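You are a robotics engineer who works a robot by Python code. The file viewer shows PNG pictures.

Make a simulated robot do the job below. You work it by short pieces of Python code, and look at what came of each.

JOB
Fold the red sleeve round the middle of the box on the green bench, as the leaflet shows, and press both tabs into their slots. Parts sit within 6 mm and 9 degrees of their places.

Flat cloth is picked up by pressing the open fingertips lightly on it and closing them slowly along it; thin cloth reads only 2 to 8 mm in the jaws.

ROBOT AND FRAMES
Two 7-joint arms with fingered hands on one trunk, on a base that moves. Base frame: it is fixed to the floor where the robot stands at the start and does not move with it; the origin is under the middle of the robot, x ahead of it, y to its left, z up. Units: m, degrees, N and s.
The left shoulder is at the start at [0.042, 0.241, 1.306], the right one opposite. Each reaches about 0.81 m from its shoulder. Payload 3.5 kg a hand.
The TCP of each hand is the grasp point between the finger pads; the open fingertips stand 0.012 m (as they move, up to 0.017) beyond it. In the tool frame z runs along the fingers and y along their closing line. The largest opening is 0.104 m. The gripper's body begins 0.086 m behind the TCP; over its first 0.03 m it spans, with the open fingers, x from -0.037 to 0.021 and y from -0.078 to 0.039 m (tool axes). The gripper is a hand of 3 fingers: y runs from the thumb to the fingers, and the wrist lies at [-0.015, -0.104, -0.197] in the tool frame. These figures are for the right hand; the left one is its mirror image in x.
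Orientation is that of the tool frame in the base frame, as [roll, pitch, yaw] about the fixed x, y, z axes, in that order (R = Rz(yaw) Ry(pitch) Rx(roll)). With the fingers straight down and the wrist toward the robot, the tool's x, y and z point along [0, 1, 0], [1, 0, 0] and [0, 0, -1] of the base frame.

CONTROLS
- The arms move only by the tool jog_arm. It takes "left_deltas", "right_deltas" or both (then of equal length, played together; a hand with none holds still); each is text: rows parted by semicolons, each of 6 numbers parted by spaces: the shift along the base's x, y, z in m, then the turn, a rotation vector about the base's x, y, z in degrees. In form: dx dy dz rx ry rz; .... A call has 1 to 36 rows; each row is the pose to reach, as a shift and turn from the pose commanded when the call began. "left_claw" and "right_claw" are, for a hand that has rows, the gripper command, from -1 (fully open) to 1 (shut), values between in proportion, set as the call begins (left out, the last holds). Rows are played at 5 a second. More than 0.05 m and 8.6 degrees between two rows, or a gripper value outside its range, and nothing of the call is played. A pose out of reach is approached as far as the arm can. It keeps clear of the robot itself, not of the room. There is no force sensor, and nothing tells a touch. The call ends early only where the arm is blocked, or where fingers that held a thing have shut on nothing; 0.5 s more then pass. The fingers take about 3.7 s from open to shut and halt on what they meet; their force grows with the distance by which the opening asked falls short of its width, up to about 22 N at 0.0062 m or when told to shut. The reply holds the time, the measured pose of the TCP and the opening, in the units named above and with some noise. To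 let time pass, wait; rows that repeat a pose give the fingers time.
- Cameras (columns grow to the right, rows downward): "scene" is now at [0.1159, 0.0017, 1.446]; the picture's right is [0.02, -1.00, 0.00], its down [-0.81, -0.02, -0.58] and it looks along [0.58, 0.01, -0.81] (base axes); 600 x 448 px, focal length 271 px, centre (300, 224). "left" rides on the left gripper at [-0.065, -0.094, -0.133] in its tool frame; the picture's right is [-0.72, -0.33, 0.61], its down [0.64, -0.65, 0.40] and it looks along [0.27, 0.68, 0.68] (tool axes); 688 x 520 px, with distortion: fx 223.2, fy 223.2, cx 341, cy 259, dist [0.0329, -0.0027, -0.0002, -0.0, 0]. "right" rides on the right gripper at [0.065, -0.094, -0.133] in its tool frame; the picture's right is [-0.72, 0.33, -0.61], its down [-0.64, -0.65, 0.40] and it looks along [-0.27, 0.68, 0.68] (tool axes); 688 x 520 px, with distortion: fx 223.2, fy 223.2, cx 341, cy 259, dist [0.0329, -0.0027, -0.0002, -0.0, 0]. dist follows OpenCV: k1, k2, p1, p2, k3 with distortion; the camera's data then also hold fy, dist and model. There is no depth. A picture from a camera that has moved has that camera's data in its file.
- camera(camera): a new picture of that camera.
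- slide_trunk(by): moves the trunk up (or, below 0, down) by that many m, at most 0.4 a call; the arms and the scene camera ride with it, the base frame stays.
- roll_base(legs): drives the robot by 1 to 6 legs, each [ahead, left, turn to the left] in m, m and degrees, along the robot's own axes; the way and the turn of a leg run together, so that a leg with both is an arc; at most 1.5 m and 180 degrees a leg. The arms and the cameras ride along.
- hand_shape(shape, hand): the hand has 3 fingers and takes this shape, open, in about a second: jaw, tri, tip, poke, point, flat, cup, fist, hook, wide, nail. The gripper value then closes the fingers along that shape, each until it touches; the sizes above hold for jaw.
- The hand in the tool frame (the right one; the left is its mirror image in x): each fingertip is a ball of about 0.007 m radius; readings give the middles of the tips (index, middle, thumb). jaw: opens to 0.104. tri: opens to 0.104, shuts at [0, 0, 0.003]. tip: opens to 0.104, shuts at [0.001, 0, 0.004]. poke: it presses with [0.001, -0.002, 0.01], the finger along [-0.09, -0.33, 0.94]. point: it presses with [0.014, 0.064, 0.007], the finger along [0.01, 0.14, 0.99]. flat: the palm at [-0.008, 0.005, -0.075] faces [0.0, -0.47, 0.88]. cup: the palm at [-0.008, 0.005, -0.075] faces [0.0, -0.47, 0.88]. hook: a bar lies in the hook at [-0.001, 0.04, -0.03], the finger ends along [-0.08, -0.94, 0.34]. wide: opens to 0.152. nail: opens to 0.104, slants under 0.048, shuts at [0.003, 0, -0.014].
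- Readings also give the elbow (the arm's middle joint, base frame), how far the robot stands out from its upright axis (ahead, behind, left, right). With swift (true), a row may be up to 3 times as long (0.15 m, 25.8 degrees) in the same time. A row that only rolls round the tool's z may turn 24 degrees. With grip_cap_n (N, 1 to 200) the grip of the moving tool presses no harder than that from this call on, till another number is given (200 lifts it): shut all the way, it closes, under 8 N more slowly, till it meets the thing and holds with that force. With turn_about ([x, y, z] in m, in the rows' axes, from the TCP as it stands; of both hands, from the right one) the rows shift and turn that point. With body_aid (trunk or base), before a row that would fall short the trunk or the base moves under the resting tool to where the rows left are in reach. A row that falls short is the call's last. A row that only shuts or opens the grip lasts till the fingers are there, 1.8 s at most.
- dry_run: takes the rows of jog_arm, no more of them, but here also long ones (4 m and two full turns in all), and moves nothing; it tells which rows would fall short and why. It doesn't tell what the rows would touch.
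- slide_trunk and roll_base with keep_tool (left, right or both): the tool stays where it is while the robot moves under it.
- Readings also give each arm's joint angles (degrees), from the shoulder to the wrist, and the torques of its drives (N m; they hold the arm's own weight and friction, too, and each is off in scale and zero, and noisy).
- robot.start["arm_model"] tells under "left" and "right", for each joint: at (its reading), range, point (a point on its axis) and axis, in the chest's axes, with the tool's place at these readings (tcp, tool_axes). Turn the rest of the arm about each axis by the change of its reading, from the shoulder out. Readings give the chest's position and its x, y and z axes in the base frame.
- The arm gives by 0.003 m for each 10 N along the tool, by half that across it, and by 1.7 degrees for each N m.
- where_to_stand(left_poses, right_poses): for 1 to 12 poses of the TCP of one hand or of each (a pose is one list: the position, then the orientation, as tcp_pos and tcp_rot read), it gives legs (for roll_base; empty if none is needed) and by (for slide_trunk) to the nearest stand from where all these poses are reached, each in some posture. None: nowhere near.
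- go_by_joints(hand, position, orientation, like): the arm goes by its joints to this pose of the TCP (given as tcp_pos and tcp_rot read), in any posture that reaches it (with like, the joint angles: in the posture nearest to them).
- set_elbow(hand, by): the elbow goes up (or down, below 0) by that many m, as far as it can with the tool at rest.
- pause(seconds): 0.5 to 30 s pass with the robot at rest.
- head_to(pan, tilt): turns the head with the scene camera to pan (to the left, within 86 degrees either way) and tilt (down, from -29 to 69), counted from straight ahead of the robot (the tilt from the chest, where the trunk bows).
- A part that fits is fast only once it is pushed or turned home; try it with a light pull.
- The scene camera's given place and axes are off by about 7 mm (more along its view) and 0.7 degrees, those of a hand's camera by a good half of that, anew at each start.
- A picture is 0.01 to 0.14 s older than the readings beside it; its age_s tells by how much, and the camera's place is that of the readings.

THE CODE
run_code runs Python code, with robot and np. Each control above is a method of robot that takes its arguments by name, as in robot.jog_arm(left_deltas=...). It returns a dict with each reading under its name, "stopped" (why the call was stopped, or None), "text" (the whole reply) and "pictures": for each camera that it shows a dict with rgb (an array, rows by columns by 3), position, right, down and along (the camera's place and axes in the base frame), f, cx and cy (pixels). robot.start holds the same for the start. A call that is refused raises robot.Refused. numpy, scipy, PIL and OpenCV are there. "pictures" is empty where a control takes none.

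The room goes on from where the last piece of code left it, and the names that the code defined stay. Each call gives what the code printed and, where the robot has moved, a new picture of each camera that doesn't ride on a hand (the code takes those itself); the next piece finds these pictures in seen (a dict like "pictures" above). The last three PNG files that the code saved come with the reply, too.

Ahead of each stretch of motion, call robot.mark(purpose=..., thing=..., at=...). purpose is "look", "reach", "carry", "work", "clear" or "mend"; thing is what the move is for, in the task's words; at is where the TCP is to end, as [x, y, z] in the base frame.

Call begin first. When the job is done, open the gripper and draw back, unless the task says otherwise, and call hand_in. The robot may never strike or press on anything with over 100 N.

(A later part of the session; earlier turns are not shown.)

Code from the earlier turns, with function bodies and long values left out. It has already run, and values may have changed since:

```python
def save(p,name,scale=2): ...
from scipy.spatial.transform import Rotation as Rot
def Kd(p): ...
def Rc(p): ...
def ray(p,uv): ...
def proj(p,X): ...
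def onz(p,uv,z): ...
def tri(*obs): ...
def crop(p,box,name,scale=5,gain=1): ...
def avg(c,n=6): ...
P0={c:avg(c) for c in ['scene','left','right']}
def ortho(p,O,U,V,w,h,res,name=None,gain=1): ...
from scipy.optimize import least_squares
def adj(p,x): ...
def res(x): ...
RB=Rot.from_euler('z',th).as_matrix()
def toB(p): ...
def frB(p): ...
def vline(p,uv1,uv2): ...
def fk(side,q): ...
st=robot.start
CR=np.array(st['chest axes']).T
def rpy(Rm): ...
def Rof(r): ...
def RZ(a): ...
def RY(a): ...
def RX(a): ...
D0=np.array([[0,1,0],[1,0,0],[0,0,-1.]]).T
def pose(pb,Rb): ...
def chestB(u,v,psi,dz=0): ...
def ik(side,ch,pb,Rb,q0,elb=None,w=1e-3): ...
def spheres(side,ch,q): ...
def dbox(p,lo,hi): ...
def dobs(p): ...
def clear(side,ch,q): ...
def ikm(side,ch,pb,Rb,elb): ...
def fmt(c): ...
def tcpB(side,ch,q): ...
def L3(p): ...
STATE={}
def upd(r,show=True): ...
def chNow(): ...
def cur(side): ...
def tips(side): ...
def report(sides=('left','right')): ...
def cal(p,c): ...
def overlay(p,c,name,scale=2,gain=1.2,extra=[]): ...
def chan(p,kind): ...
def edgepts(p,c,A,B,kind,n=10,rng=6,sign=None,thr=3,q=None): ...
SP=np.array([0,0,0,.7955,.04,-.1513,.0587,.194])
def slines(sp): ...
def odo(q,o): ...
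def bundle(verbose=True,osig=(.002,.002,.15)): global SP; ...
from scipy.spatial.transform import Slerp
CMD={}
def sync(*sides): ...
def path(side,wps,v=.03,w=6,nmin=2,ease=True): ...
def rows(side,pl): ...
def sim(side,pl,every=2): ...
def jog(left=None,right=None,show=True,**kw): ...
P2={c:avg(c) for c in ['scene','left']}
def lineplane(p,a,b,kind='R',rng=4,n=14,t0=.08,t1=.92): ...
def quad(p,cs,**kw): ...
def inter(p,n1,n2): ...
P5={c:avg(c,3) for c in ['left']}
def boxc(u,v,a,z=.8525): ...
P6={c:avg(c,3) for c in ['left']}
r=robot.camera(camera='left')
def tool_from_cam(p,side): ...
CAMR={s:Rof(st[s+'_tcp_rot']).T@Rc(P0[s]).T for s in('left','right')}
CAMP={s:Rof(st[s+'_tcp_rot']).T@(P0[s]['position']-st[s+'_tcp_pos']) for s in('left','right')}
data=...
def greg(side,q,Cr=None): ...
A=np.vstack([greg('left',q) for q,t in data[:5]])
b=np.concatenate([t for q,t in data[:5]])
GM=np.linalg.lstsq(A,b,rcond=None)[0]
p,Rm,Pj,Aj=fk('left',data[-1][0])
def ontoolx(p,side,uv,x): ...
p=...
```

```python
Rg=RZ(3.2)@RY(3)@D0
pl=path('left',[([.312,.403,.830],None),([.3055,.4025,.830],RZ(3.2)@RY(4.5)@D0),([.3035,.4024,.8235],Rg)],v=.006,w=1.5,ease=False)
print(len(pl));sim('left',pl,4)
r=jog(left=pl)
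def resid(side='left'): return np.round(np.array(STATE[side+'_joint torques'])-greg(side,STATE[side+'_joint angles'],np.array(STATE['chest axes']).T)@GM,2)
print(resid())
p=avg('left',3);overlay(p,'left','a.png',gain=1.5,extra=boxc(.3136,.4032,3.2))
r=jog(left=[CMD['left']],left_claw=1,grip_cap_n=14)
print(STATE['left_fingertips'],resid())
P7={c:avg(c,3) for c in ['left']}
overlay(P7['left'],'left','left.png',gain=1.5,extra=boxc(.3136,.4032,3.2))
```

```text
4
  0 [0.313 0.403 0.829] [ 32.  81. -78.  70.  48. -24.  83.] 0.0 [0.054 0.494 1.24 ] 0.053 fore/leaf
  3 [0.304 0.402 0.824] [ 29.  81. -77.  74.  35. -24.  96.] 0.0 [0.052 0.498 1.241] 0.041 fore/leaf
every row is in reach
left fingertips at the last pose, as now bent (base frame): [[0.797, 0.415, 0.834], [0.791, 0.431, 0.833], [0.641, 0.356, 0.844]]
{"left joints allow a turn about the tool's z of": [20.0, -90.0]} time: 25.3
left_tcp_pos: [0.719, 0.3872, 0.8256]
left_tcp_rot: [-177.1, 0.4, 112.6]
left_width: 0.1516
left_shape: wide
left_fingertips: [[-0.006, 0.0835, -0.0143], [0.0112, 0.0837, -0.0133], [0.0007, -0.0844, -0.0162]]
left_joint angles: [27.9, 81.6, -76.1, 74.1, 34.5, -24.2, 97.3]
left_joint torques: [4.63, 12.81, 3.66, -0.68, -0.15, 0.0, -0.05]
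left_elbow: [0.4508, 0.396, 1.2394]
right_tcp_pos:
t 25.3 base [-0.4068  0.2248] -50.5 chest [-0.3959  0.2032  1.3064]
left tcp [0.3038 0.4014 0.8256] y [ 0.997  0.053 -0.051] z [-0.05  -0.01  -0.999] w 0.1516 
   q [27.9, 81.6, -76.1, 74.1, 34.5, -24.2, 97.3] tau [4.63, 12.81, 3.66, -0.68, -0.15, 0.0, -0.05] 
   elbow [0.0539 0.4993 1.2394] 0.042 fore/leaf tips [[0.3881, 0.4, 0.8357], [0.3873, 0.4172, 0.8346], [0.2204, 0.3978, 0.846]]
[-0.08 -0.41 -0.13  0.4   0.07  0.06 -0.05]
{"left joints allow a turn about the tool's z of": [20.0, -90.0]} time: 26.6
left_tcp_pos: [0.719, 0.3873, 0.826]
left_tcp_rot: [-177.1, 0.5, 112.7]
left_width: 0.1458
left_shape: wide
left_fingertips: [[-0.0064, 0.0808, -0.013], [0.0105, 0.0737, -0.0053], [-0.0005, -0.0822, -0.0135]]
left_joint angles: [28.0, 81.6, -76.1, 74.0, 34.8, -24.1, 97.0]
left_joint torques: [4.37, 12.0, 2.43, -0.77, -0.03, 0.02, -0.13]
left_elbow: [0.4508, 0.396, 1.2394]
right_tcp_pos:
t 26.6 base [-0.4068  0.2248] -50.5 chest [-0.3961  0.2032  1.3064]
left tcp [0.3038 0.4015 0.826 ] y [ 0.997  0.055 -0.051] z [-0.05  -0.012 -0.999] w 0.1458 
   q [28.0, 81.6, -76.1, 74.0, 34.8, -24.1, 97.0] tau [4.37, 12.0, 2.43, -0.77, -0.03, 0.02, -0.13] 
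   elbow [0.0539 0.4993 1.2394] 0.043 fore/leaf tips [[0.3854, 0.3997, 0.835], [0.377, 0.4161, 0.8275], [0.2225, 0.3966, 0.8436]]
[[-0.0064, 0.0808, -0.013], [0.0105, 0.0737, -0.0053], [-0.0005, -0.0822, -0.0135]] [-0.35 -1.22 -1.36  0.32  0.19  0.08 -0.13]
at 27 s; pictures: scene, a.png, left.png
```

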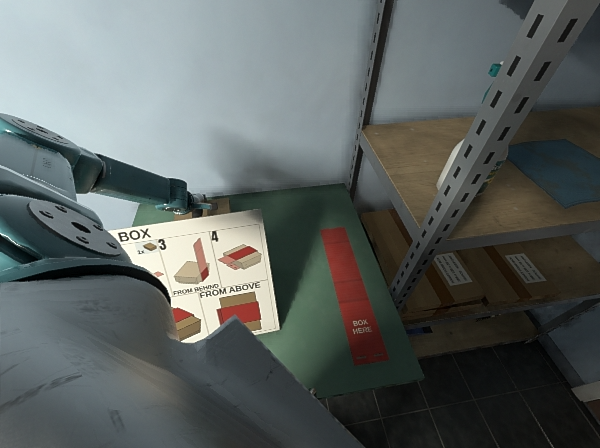

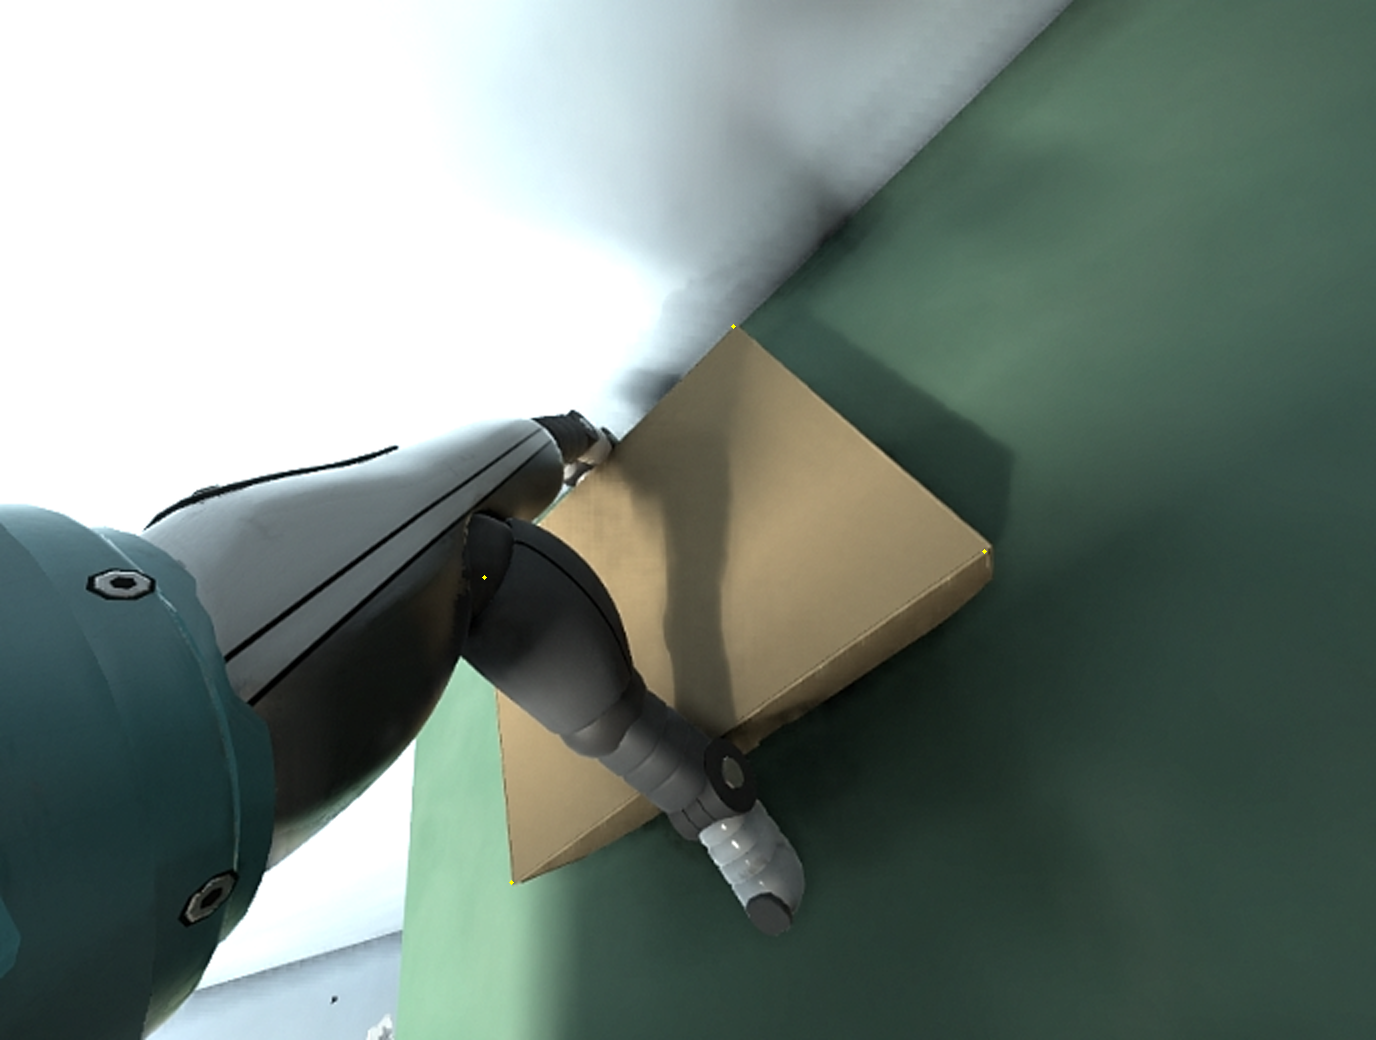

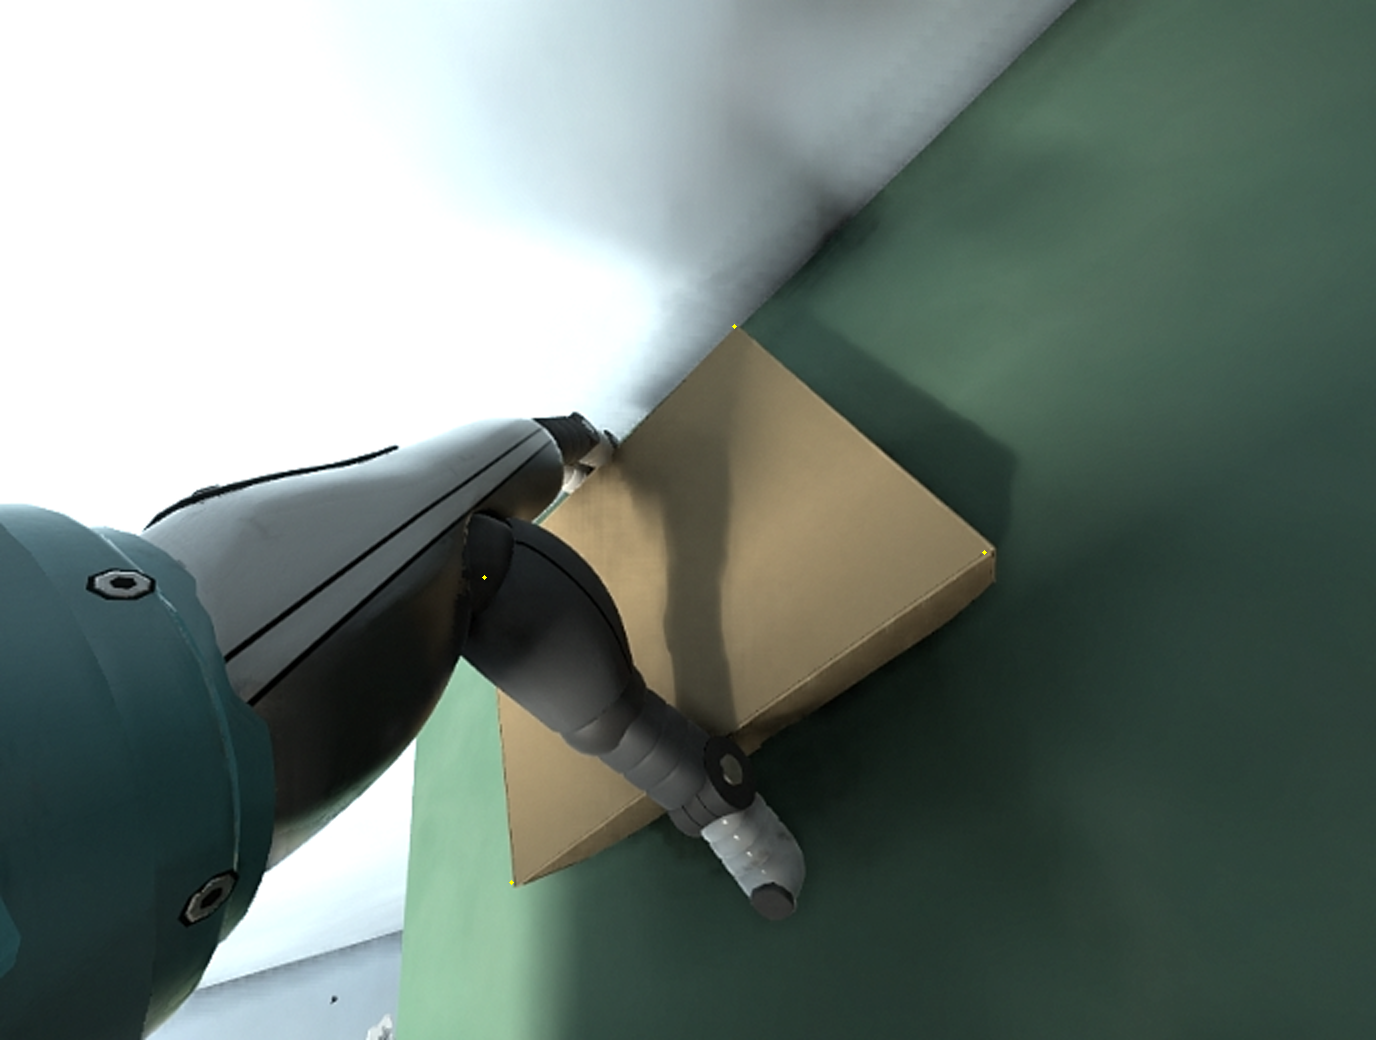

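```python
robot.mark(purpose='carry',thing='box',at=L3(frB([-.08,.005,.828])))
pl=path('left',[(CMD['left'][0]+[0,0,.022],None)],v=.008)
r=jog(left=pl)
print(STATE['left_fingertips'],resid())
P8={c:avg(c,2) for c in ['left']}
overlay(P8['left'],'left','left.png',gain=1.5,extra=boxc(.3136,.4032,3.2))
```

```text
STOPPED stopped in row 5 (left hand): the held thing left the tool; the commanded pose is now the measured one
{"left joints allow a turn about the tool's z of": [20.0, -90.0], 'stopped in row 5 (left hand)': 'the held thing left the tool; the commanded pose is now the measured one'} time: 27.9
left_tcp_pos: [0.7183, 0.3883, 0.8474]
left_tcp_rot: [-177.2, 0.1, 112.7]
left_width: 0.1347
left_shape: wide
left_fingertips: [[-0.0061, 0.0743, -0.0061], [0.0114, 0.0677, -0.0009], [-0.0005, -0.0746, -0.0082]]
left_joint angles: [28.6, 85.1, -75.5, 78.6, 36.4, -26.3, 95.7]
left_joint torques: [5.52, 13.04, 3.78, -1.11, -0.15, 0.07, -0.03]
left_elbow: [0.4449, 0.3991, 1.2623]
right_tcp
t 27.9 base [-0.4068  0.2248] -50.5 chest [-0.3958  0.2033  1.3063]
left tcp [0.3035 0.4027 0.8474] y [ 0.997  0.056 -0.049] z [-0.049 -0.004 -0.999] w 0.1347 
   q [28.6, 85.1, -75.5, 78.6, 36.4, -26.3, 95.7] tau [5.52, 13.04, 3.78, -1.11, -0.15, 0.07, -0.03] 
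   elbow [0.0494 0.5042 1.2623] 0.052 fore/leaf tips [[0.3782, 0.4007, 0.8499], [0.3704, 0.4178, 0.845], [0.2295, 0.3981, 0.8592]]
[[-0.0061, 0.0743, -0.0061], [0.0114, 0.0677, -0.0009], [-0.0005, -0.0746, -0.0082]] [ 1.   -0.2  -0.2  -0.07  0.09  0.12 -0.03]
at 28 s; pictures: scene, left.png
```

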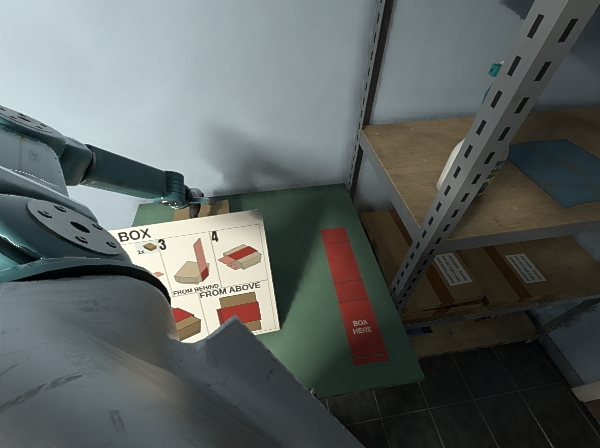

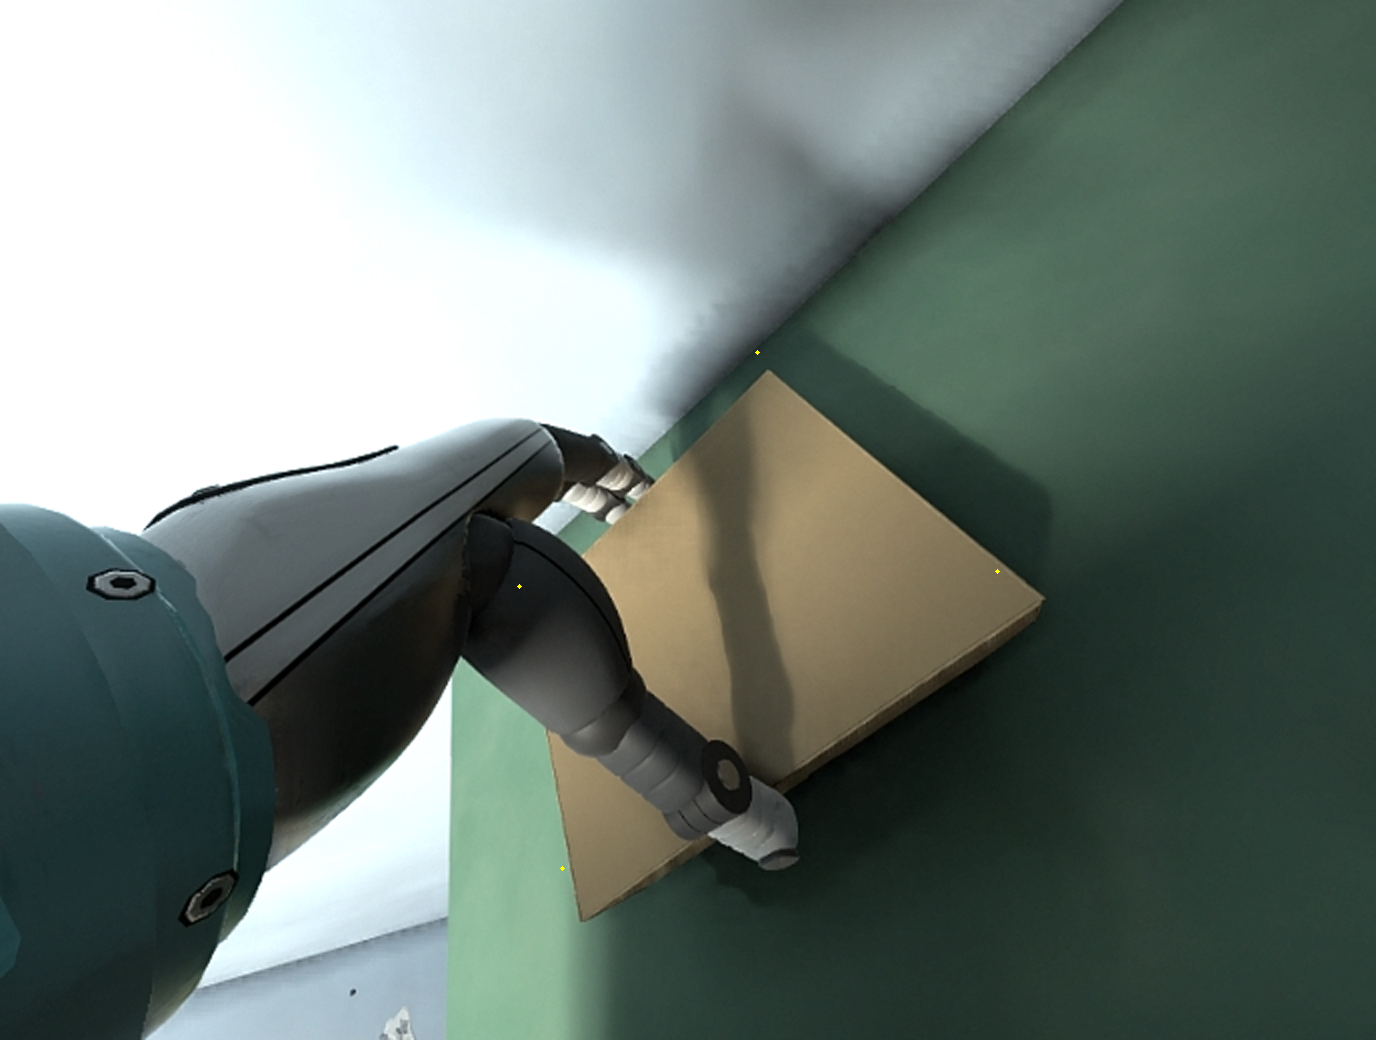

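```python
BW,BLn=.1257,.166
def boxfit(p,c,edges,x0,flat=False):
    # edges: name -> (a,b,kw) pixel segments; names F,R,N,L
    q=cal(p,c);N={}
    for k,(a,b,kw) in edges.items():
        n=lineplane(p,a,b,**kw);N[k]=RB.T@(Rc(q).T@(Rc(p)@n))
    o=toB(q['position']);loc={'F':((1,1),(1,-1)),'R':((1,-1),(-1,-1)),'N':((-1,-1),(-1,1)),'L':((-1,1),(1,1))}
    def res(x):
        Rm=Rof(x[3:]);r=[]
        for k in N:
            for i,j in loc[k]:
                Y=x[:3]+Rm@[i*BW/2,j*BLn/2,0]-o;r.append(N[k]@Y/np.linalg.norm(Y)*223)
        if flat:r+=[x[3]*100,x[4]*100]
        return r
    s=least_squares(res,x0);return s.x,np.round(s.fun,1)
p=avg('left',3)
ed={'F':((383,185),(296,274),dict(rng=3)),'R':((384,185),(522,298),dict(rng=3)),'N':((520,300),(392,389),dict(rng=2)),'L':((290,459),(274,370),dict(kind='red',rng=3))}
print(boxfit(p,'left',ed,[.3,.4,.8525,0,0,3]))
ed={'F':((399,203),(305,289),dict(rng=3)),'R':((400,203),(519,314),dict(rng=3)),'N':((519,316),(385,400),dict(rng=2)),'L':((321,438),(309,390),dict(kind='red',rng=3))}
print(boxfit(P5['left'],'left',ed,[.3,.4,.8525,0,0,3]))
for nm,pp,l in [('jaw',P0['left'],[('ipdisc',(368,359),-.009),('nail',(384,398),0),('tip',(381,388),0)]),('wide',P2['left'],[('ipdisc',(366,387),-.009),('nail',(384,457),0),('tip',(387,445),0)]),('now',p,[('ipdisc',(364,388),-.009),('nail',(389,429),0),('tip',(384,415),0)])]:
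    for n,uv,x in l:print(nm,n,ontoolx(pp,'left',uv,x))
crop(p,(260,190,420,450),'a.png',5,1.8)
r=upd(robot.pause(seconds=0.5),False);report(['left']);print(STATE['left_fingertips'],resid())
```

```text
(array([0.3002, 0.4019, 0.8512, 0.03  , 0.1613, 5.2047]), array([-0. ,  0. ,  0.1, -0.1,  0.1, -0.1, -0. ,  0. ]))
(array([ 0.3136,  0.4025,  0.8526,  0.3478, -0.1097,  3.6019]), array([-0.2, -0. ,  0.1,  0. ,  0. , -0.2,  0. , -0.2]))
jaw ipdisc [-0.009  -0.0515 -0.0202]
jaw nail [ 0.     -0.067  -0.0033]
jaw tip [ 0.     -0.0618 -0.0018]
wide ipdisc [-0.009  -0.0659 -0.0332]
wide nail [ 0.     -0.089  -0.0245]
wide tip [ 0.     -0.0857 -0.0186]
now ipdisc [-0.009  -0.0664 -0.0352]
now nail [ 0.     -0.0805 -0.0114]
now tip [ 0.     -0.0747 -0.0107]
t 28.7 base [-0.4068  0.2248] -50.5 chest [-0.3961  0.2032  1.3064]
left tcp [0.3023 0.4028 0.847 ] y [ 0.997  0.056 -0.051] z [-0.051 -0.001 -0.999] w 0.1184 
   q [28.7, 85.3, -75.5, 78.6, 36.8, -26.2, 95.3] tau [4.97, 12.56, 3.26, -0.66, -0.19, 0.12, 0.0] 
   elbow [0.0494 0.5042 1.2623] 0.053 fore/leaf tips [[0.3683, 0.4004, 0.8444], [0.3652, 0.4177, 0.8423], [0.2325, 0.3979, 0.8549]]
[[-0.006, 0.0658, -0.0007], [0.0114, 0.0637, 0.0015], [-0.001, -0.0703, -0.0044]] [ 0.46 -0.69 -0.73  0.39  0.05  0.17  0.  ]
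at 29 s; pictures: scene, a.png
```

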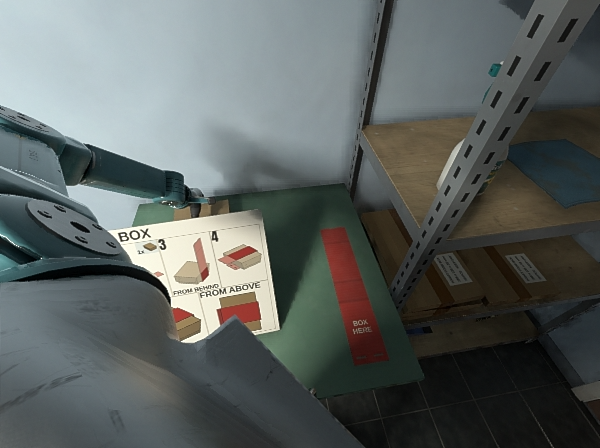

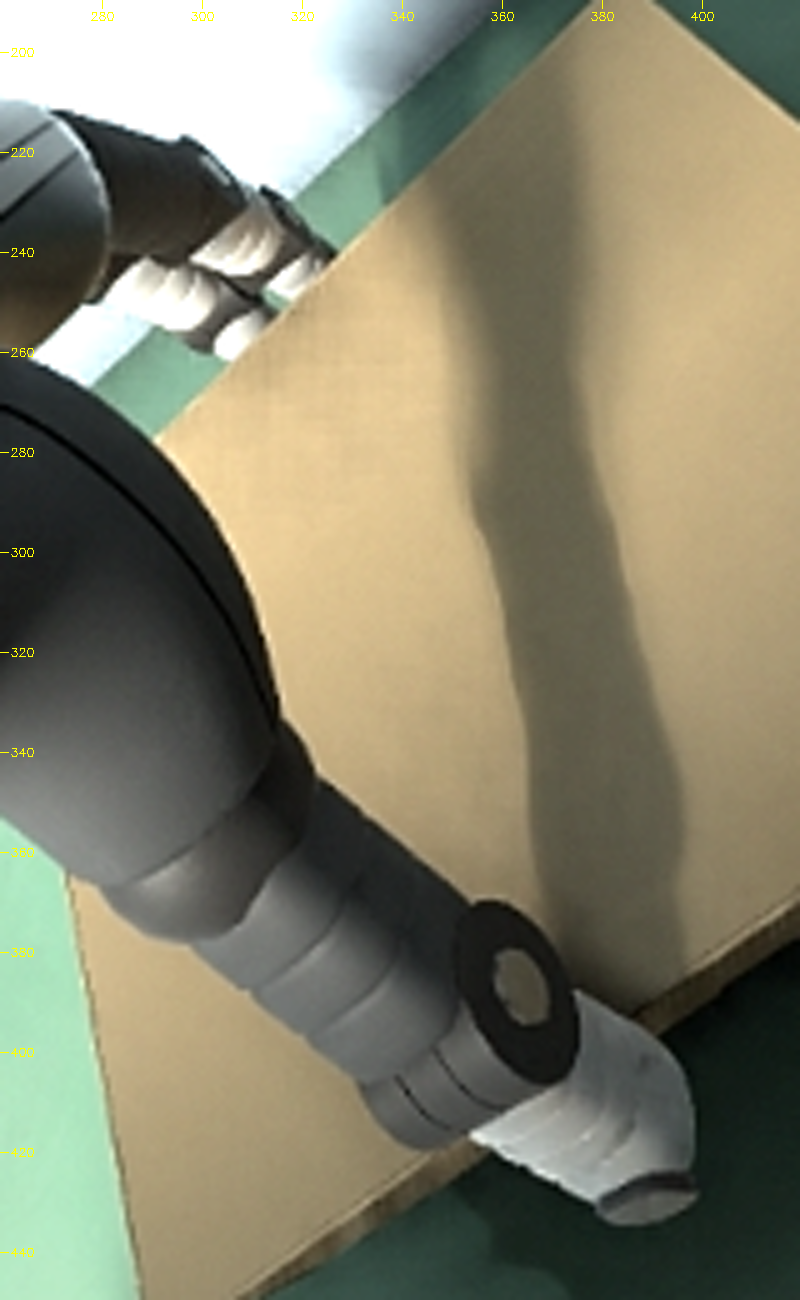

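```python
def autobox(p,c,x0,flat=False,segs=None,rng=5):
    x=np.array(x0,float)
    segs=segs or {'F':(.45,.98),'R':(.02,.98),'N':(.02,.36),'L':(.02,.3)}
    loc={'F':((1,1),(1,-1)),'R':((1,-1),(-1,-1)),'N':((-1,-1),(-1,1)),'L':((-1,1),(1,1))}
    for rg in(rng,2):
        ed={}
        for k,(t0,t1) in segs.items():
            A,B=[x[:3]+Rof(x[3:])@[i*BW/2,j*BLn/2,0] for i,j in loc[k]]
            a,b=proj(cal(p,c),frB([A+(B-A)*t0,A+(B-A)*t1]))
            ed[k]=(a,b,dict(rng=rg if k!='N' else min(rg,3),kind='red' if k=='L' else 'R',t0=0,t1=1))
        x,e=boxfit(p,c,ed,x,flat)
    return x,e
sync('left')
bx,e=autobox(avg('left',3),'left',[.3002,.4019,.8515,0,0,5.2]);print(bx,e)
assert abs(bx[0]-.3)<.006 and abs(bx[1]-.402)<.006 and abs(bx[5]-5.2)<3
Rg=RZ(bx[5]-1)@RY(.5)@D0
robot.mark(purpose='mend',thing='box',at=L3(frB([bx[0]-.002,bx[1],.8365])))
pl=[CMD['left']]*3+path('left',[([bx[0]-.002,bx[1],.8365],Rg)],v=.003,w=1,ease=False)
r=jog(left=pl,left_claw=-.92);print(resid())
r=jog(left=[CMD['left']],left_claw=1,grip_cap_n=16)
print(STATE['left_fingertips'],resid())
P9={c:avg(c,3) for c in ['left']}
bx,e=autobox(P9['left'],'left',bx);print(bx,e)
overlay(P9['left'],'left','left.png',gain=1.5,extra=boxc(bx[0],bx[1],bx[5],bx[2]))
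```

```text
[ 0.3004  0.4017  0.8525  0.6101 -0.2618  5.3231] [-0.5 -0.1  0.3 -0.   0.   0.3  0.1 -0.5]
{"left joints allow a turn about the tool's z of": [70.0, -100.0]} time: 31.6
left_tcp_pos: [0.7161, 0.3852, 0.8374]
left_tcp_rot: [-179.6, 0.0, 113.8]
left_width: 0.1468
left_shape: wide
left_fingertips: [[-0.006, 0.0793, -0.0122], [0.0108, 0.0802, -0.0101], [0.0004, -0.0806, -0.0122]]
left_joint angles: [26.3, 83.9, -74.9, 79.6, 26.0, -28.2, 106.9]
left_joint torques: [4.49, 13.44, 3.91, -1.03, -0.34, -0.09, 0.04]
left_elbow: [0.4423, 0.3969, 1.2512]
right_tcp_
t 31.6 base [-0.4068  0.2248] -50.5 chest [-0.3959  0.2033  1.3063]
left tcp [0.3004 0.4005 0.8374] y [ 0.997  0.075 -0.007] z [-0.007 -0.001 -1.   ] w 0.1468 
   q [26.3, 83.9, -74.9, 79.6, 26.0, -28.2, 106.9] tau [4.49, 13.44, 3.91, -1.03, -0.34, -0.09, 0.04] 
   elbow [0.0462 0.503  1.2512] 0.038 fore/leaf tips [[0.38, 0.4005, 0.849], [0.3796, 0.4173, 0.8469], [0.2201, 0.3949, 0.8502]]
[ 0.01  0.14  0.04 -0.09 -0.08  0.07  0.04]
{"left joints allow a turn about the tool's z of": [70.0, -100.0]} time: 33.5
left_tcp_pos: [0.7148, 0.3872, 0.8371]
left_tcp_rot: [-179.7, 0.1, 113.7]
left_width: 0.121
left_shape: wide
left_fingertips: [[-0.0058, 0.0688, -0.0026], [0.0108, 0.0629, 0.0018], [-0.0017, -0.0712, -0.004]]
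left_joint angles: [26.2, 84.0, -74.9, 79.5, 25.8, -28.0, 107.1]
left_joint torques: [3.95, 12.55, 3.32, -0.59, -0.2, -0.09, -0.01]
left_elbow: [0.4438, 0.4009, 1.2509]
right_tcp_p
t 33.5 base [-0.4068  0.2248] -50.5 chest [-0.3961  0.2032  1.3064]
left tcp [0.2998 0.4028 0.8371] y [ 0.997  0.073 -0.005] z [-0.005 -0.002 -1.   ] w 0.121 
   q [26.2, 84.0, -74.9, 79.5, 25.8, -28.0, 107.1] tau [3.95, 12.55, 3.32, -0.59, -0.2, -0.09, -0.01] 
   elbow [0.049  0.5062 1.2509] 0.038 fore/leaf tips [[0.3689, 0.4021, 0.8393], [0.3617, 0.4182, 0.835], [0.229, 0.3959, 0.8415]]
[[-0.0058, 0.0688, -0.0026], [0.0108, 0.0629, 0.0018], [-0.0017, -0.0712, -0.004]] [-0.51 -0.78 -0.54  0.37  0.06  0.08 -0.01]
[ 0.3006  0.4011  0.8528  1.1438 -0.3852  5.974 ] [ 0.6  0.   0.2  0.1  0.1 -0.4  0.1 -0.6]
at 34 s; pictures: scene, left.png
```

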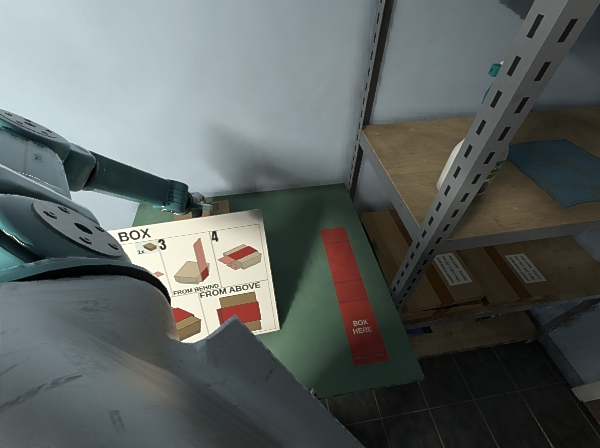

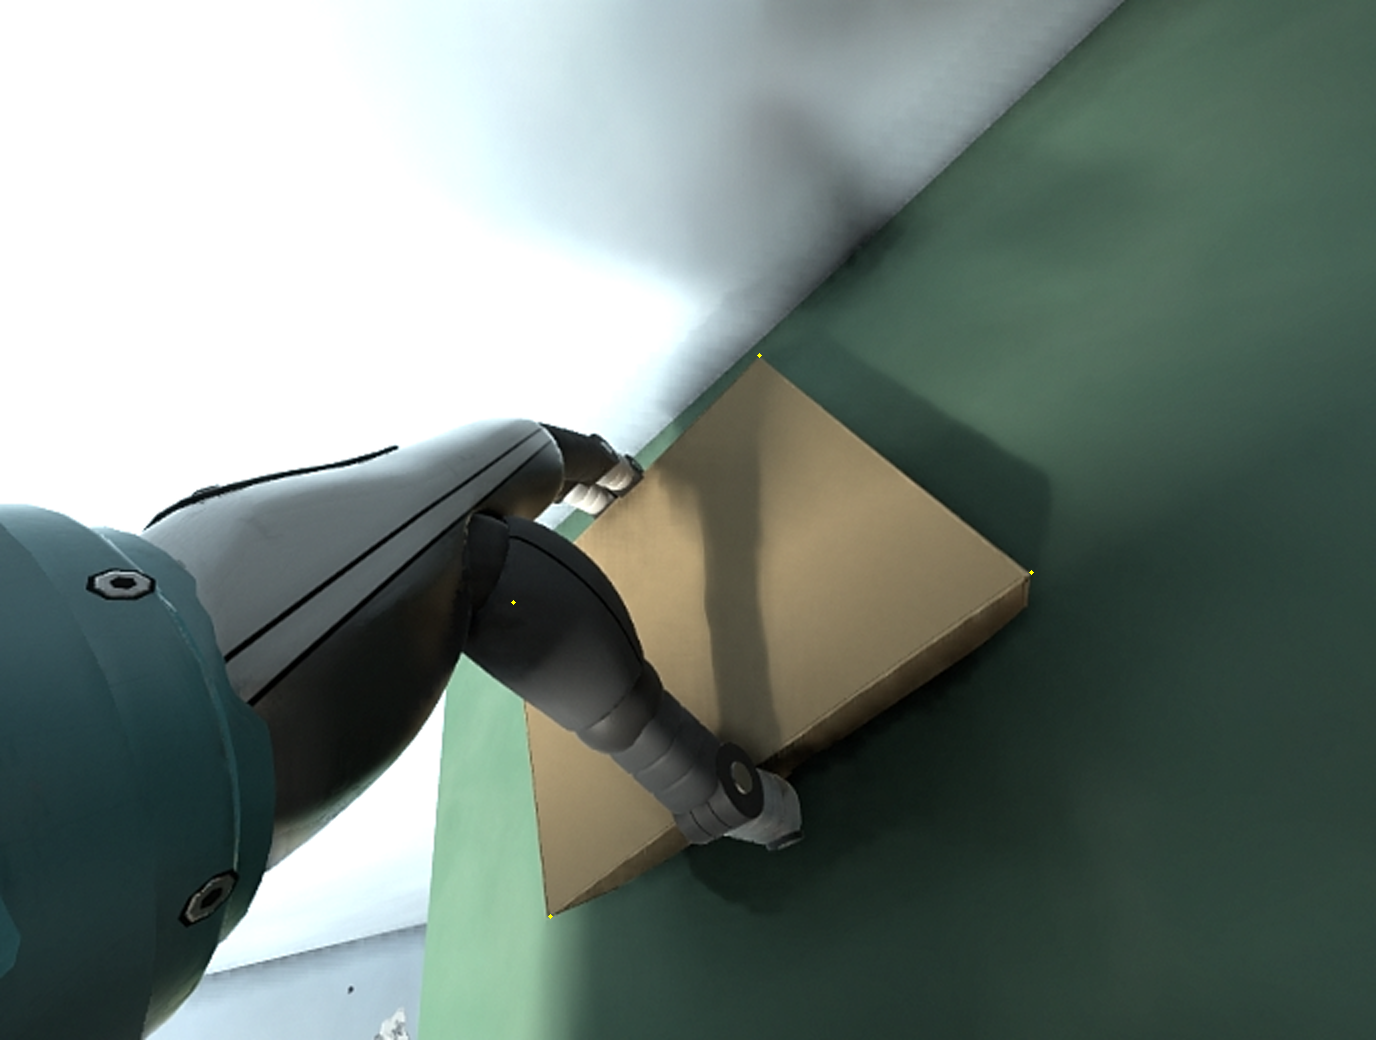

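```python
robot.mark(purpose='carry',thing='box',at=L3(frB([-.072,.005,.84])))
def inhand(p,bx):
    pt,Rt=tool_from_cam(p,'left');return Rt.T@(bx[:3]-pt),Rt.T@Rof(bx[3:])
def predbox(p,ih):
    pt,Rt=tool_from_cam(p,'left');return np.concatenate([pt+Rt@ih[0],rpy(Rt@ih[1])])
IH=inhand(P9['left'],bx);print(IH[0])
pl=path('left',[(CMD['left'][0]+[0,0,.02],None)],v=.007)
r=jog(left=pl)
print(STATE['left_fingertips'],resid())
p=avg('left',2)
bx,e=autobox(p,'left',predbox(p,IH));print(bx,e,inhand(p,bx)[0])
overlay(p,'left','left.png',gain=1.5,extra=boxc(bx[0],bx[1],bx[5],bx[2]))
```

```text
[-0.0014  0.001  -0.0142]
{"left joints allow a turn about the tool's z of": [80.0, -100.0]} time: 35.0
left_tcp_pos: [0.7144, 0.3854, 0.8548]
left_tcp_rot: [-179.6, 0.0, 113.8]
left_width: 0.1191
left_shape: wide
left_fingertips: [[-0.0074, 0.0662, -0.0026], [0.011, 0.0622, 0.004], [-0.0002, -0.0718, -0.0041]]
left_joint angles: [26.7, 87.1, -74.3, 83.3, 27.9, -29.3, 105.6]
left_joint torques: [4.5, 13.6, 3.99, -0.75, -0.27, -0.02, -0.03]
left_elbow: [0.4431, 0.4058, 1.2691]
right_tcp_po
t 35.0 base [-0.4068  0.2248] -50.5 chest [-0.3958  0.2033  1.3063]
left tcp [0.2988 0.4013 0.8548] y [ 0.997  0.075 -0.007] z [-0.007 -0.001 -1.   ] w 0.1191 
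   q [26.7, 87.1, -74.3, 83.3, 27.9, -29.3, 105.6] tau [4.5, 13.6, 3.99, -0.75, -0.27, -0.02, -0.03] 
   elbow [0.0499 0.5111 1.2691] 0.046 fore/leaf tips [[0.3654, 0.3988, 0.8569], [0.36, 0.4169, 0.8504], [0.2273, 0.3957, 0.8594]]
[[-0.0074, 0.0662, -0.0026], [0.011, 0.0622, 0.004], [-0.0002, -0.0718, -0.0041]] [ 0.2   0.26 -0.02  0.18 -0.    0.13 -0.03]
[ 0.2988  0.4007  0.8696  4.4105 -1.0285  6.3657] [ 0.5 -0.3  0.8 -0.6 -0.7  1.1 -0.3  0.5] [-0.0012 -0.0002 -0.0137]
at 35 s; pictures: scene, left.png
```

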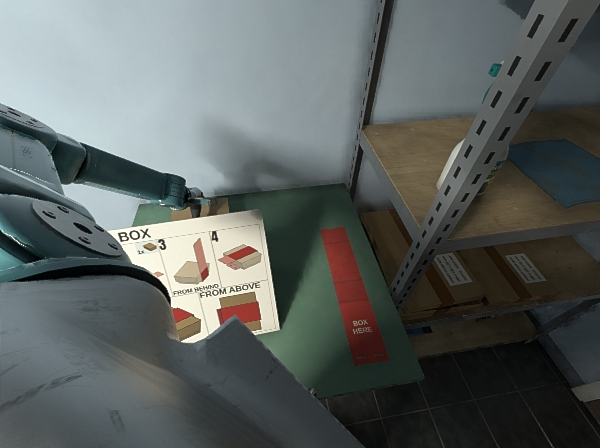

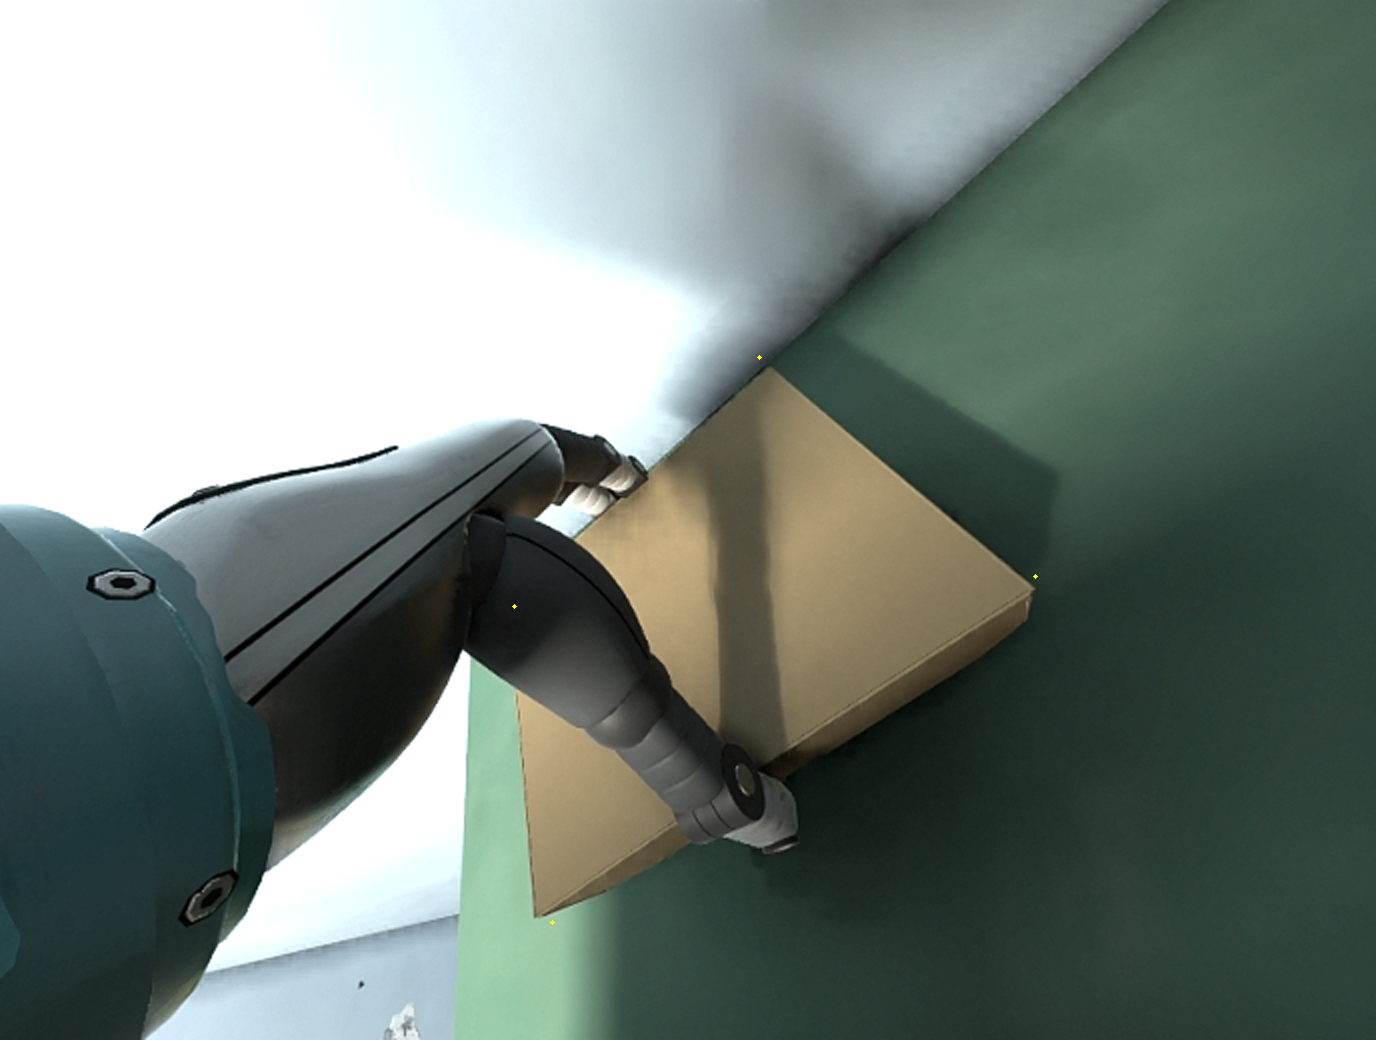

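```python
IH=inhand(p,bx)
Rpl=IH[1].T.copy()
print(Rpl)
tgt=np.array([SP[0]-.0672,SP[1],.8552+.025])-Rpl@IH[0]
Rmid=lambda t: Slerp([0,1],Rot.from_matrix([CMD['left'][1],Rpl]))(t).as_matrix()
pl=path('left',[([.30,.34,.885],Rmid(.1)),([.30,.17,.895],Rmid(.3)),([.26,.075,.9],Rmid(.5)),([.15,.035,.895],Rmid(.7)),([0,.012,.88],Rmid(.9)),(tgt,Rpl)],v=.03)
print(len(pl));sim('left',pl,2)
```

```text
[[ 0.0344  0.9991 -0.0245]
 [ 0.9961 -0.0363 -0.0793]
 [-0.0802 -0.0217 -0.9965]]
25
  0 [0.299 0.393 0.862] [ 28.  88. -74.  85.  29. -31. 104.] 0.0 [0.05  0.512 1.271] 0.048 fore/leaf
  2 [0.3   0.346 0.884] [ 32.  86. -70.  89.  34. -39.  97.] 0.0 [0.053 0.507 1.269] 0.054 wrist/leaf
  4 [0.3   0.288 0.89 ] [ 36.  80. -67.  90.  35. -48.  93.] 0.0 [0.062 0.487 1.246] 0.053 wrist/leaf
  6 [0.3   0.228 0.892] [ 41.  72. -65.  87.  34. -56.  90.] 0.0 [0.07  0.455 1.22 ] 0.051 wrist/leaf
  8 [0.3   0.169 0.895] [ 46.  63. -65.  82.  33. -61.  88.] 0.0 [0.076 0.414 1.197] 0.050 fore/leaf
  10 [0.283 0.109 0.899] [ 50.  55. -65.  80.  31. -67.  88.] 0.0 [0.077 0.373 1.181] 0.039 fore/leaf
  12 [0.25  0.068 0.9  ] [ 51.  50. -66.  82.  28. -72.  91.] 0.0 [0.074 0.349 1.171] 0.028 fore/leaf
  14 [0.194 0.046 0.898] [ 50.  48. -67.  91.  25. -80.  98.] 0.0 [0.069 0.341 1.16 ] 0.023 fore/leaf
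  16 [0.134 0.032 0.894] [ 48.  45. -69.  99.  21. -87. 105.] 0.0 [0.06  0.332 1.146] 0.029 fore/leaf
  18 [0.076 0.022 0.889] [ 46.  40. -71. 104.  18. -94. 111.] 0.0 [0.048 0.318 1.129] 0.025 fore/leaf
  20 [0.018 0.014 0.882] [  44.   35.  -74.  108.   14. -101.  116.] 0.0 [0.03  0.3   1.109] 0.034 fore/leaf
  22 [-0.04   0.008  0.873] [  41.   28.  -77.  109.   10. -106.  120.] 0.0 [0.006 0.28  1.089] 0.047 upper/leaf
  24 [-0.072  0.005  0.866] [  40.   24.  -79.  108.    8. -109.  122.] 0.0 [-0.01   0.268  1.078] 0.056 upper/leaf
every row is in reach
left fingertips at the last pose, as now bent (base frame): [[0.564, -0.098, 0.867], [0.555, -0.082, 0.86], [0.43, -0.132, 0.871]]
at 35 s; pictures: scene
```

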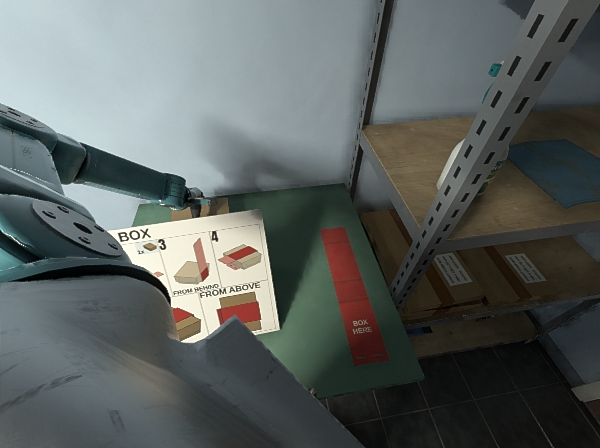

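```python
Y,e=tri((cal(P0['scene'],'scene'),(247,147.5)),(cal(P0['left'],'left'),(407.5,189.8)),(cal(P2['scene'],'scene'),(260.7,208.7)));print(toB(Y),e)
LO=np.array([-.0518,.1999,.80]);LV=toB(Y)-LO;ZB=.7997
pl=path('left',[([.30,.34,.89],Rmid(.05)),([.30,.17,.925],Rmid(.1)),([.26,.075,.945],Rmid(.2)),([.15,.03,.95],Rmid(.35)),([0.02,.012,.925],Rmid(.6)),(tgt,Rpl)],v=.032)
print(len(pl));sim('left',pl,3)
def minclear(side,pl):
    q=np.array(STATE[side+'_joint angles']);o=[]
    for p_,Rm in pl:
        q,e=ik(side,chNow(),p_,Rm,q);o.append(clear(side,chNow(),q))
    return min(o)
mc=minclear('left',pl);print(mc)
if mc[0]>.033:
    r=jog(left=pl)
    print(STATE['left_fingertips'],resid())
    P10={c:avg(c,2) for c in ['left','right','scene']}
    bx,e=autobox(P10['left'],'left',predbox(P10['left'],IH));print(bx,e,inhand(P10['left'],bx)[0])
    save(P10['left'],'left.png');save(P10['right'],'right.png')
```

```text
[0.1    0.2076 1.0617] [array([-0.2, -0.2]), array([0.4, 0.4]), array([ 0.2, -0.1])]
25
  0 [0.299 0.393 0.862] [ 28.  88. -74.  85.  29. -31. 104.] 0.0 [0.05  0.513 1.272] 0.051 fore/leaf
  3 [0.3   0.317 0.897] [ 35.  85. -68.  91.  36. -46.  95.] 0.0 [0.057 0.5   1.263] 0.061 wrist/leaf
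  6 [0.3   0.225 0.915] [ 43.  73. -64.  90.  36. -60.  89.] 0.0 [0.071 0.458 1.227] 0.063 wrist/leaf
  9 [0.294 0.135 0.933] [ 51.  60. -63.  85.  34. -71.  86.] 0.0 [0.082 0.394 1.199] 0.067 fore/leaf
  12 [0.246 0.064 0.946] [ 55.  51. -64.  88.  31. -82.  91.] 0.0 [0.081 0.347 1.185] 0.059 fore/leaf
  15 [0.155 0.031 0.95 ] [ 54.  46. -66. 100.  27. -94. 101.] 0.0 [0.073 0.326 1.168] 0.050 fore/leaf
  18 [0.065 0.017 0.938] [  50.   39.  -69.  110.   22. -104.  111.] 0.0 [0.055 0.302 1.141] 0.031 fore/leaf
  21 [-0.019  0.008  0.907] [  46.   31.  -75.  112.   15. -110.  119.] 0.0 [0.023 0.277 1.107] 0.033 upper/leaf
  24 [-0.072  0.005  0.866] [  41.   25.  -81.  108.    9. -109.  124.] 0.0 [-0.007  0.265  1.082] 0.047 upper/leaf
every row is in reach
left fingertips at the last pose, as now bent (base frame): [[0.564, -0.098, 0.867], [0.555, -0.082, 0.86], [0.43, -0.132, 0.871]]
(np.float64(0.029), 'fore', 'leaf')
at 35 s; pictures: scene
```

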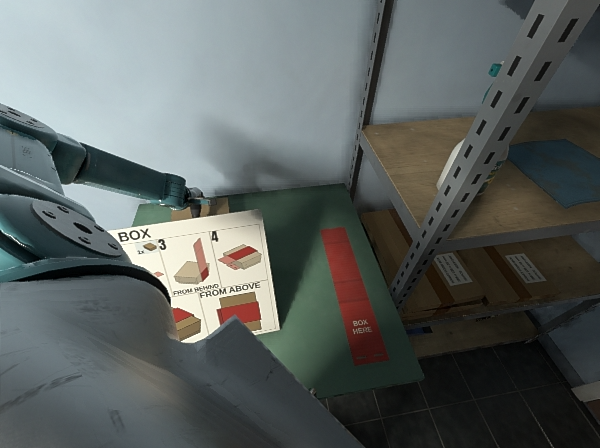

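```python
for zz in (.97,.99,1.01):
    pl=path('left',[([.30,.34,.89],Rmid(.05)),([.30,.17,.925],Rmid(.1)),([.25,.075,.955],Rmid(.2)),([.14,.03,zz],Rmid(.35)),([-0.02,.012,zz-.02],Rmid(.6)),(tgt,Rpl)],v=.032)
    print(zz,len(pl),minclear('left',pl))
for tl in (5,10):
    T=lambda k:RY(tl*k)
    pl=path('left',[([.30,.34,.89],Rmid(.05)),([.30,.17,.925],T(.3)@Rmid(.1)),([.25,.075,.945],T(.7)@Rmid(.2)),([.14,.03,.95],T(1)@Rmid(.35)),([0.0,.012,.93],T(1)@Rmid(.6)),(tgt,Rpl)],v=.032)
    print(tl,len(pl),minclear('left',pl))
sim('left',pl,2)
```

```text
0.97 25 (np.float64(0.036), 'upper', 'leaf')
0.99 26 (np.float64(0.046), 'upper', 'leaf')
1.01 27 (np.float64(0.05), 'cam', 'shelf')
5 25 (np.float64(0.032), 'fore', 'leaf')
10 25 (np.float64(0.032), 'fore', 'leaf')
  0 [0.299 0.393 0.862] [ 28.  88. -74.  85.  29. -31. 104.] 0.0 [0.05  0.513 1.272] 0.051 fore/leaf
  2 [0.3   0.345 0.888] [ 32.  87. -70.  90.  34. -40.  97.] 0.0 [0.053 0.508 1.271] 0.060 wrist/leaf
  4 [0.3   0.287 0.904] [ 38.  81. -66.  91.  38. -51.  91.] 0.0 [0.062 0.488 1.252] 0.065 wrist/leaf
  6 [0.3   0.225 0.915] [ 44.  73. -64.  89.  39. -60.  86.] 0.0 [0.072 0.455 1.227] 0.071 wrist/leaf
  8 [0.3   0.166 0.926] [ 50.  64. -63.  84.  39. -67.  83.] 0.0 [0.08  0.413 1.208] 0.077 fore/leaf
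  10 [0.277 0.107 0.939] [ 55.  56. -62.  82.  40. -75.  82.] 0.0 [0.084 0.371 1.197] 0.076 fore/leaf
  12 [0.238 0.066 0.946] [ 57.  51. -63.  85.  39. -81.  86.] 0.0 [0.083 0.346 1.191] 0.070 fore/leaf
  14 [0.18  0.04  0.949] [ 56.  49. -63.  93.  39. -88.  93.] 0.0 [0.08  0.333 1.182] 0.063 fore/leaf
  16 [0.119 0.026 0.949] [ 55.  46. -64. 101.  38. -95. 101.] 0.0 [0.074 0.323 1.171] 0.052 cam/shelf
  18 [0.057 0.018 0.943] [  52.   42.  -67.  109.   35. -101.  109.] 0.0 [0.063 0.309 1.154] 0.040 fore/leaf
  20 [-0.001  0.012  0.93 ] [  50.   36.  -70.  113.   31. -105.  116.] 0.0 [0.047 0.291 1.133] 0.032 fore/leaf
  22 [-0.049  0.007  0.895] [  46.   29.  -78.  112.   19. -108.  123.] 0.0 [0.02  0.27  1.106] 0.036 upper/leaf
  24 [-0.072  0.005  0.866] [  44.   25.  -84.  108.   12. -108.  126.] 0.0 [-0.     0.26   1.089] 0.046 upper/leaf
every row is in reach
left fingertips at the last pose, as now bent (base frame): [[0.564, -0.098, 0.867], [0.555, -0.082, 0.86], [0.43, -0.132, 0.871]]
at 35 s; pictures: scene
```

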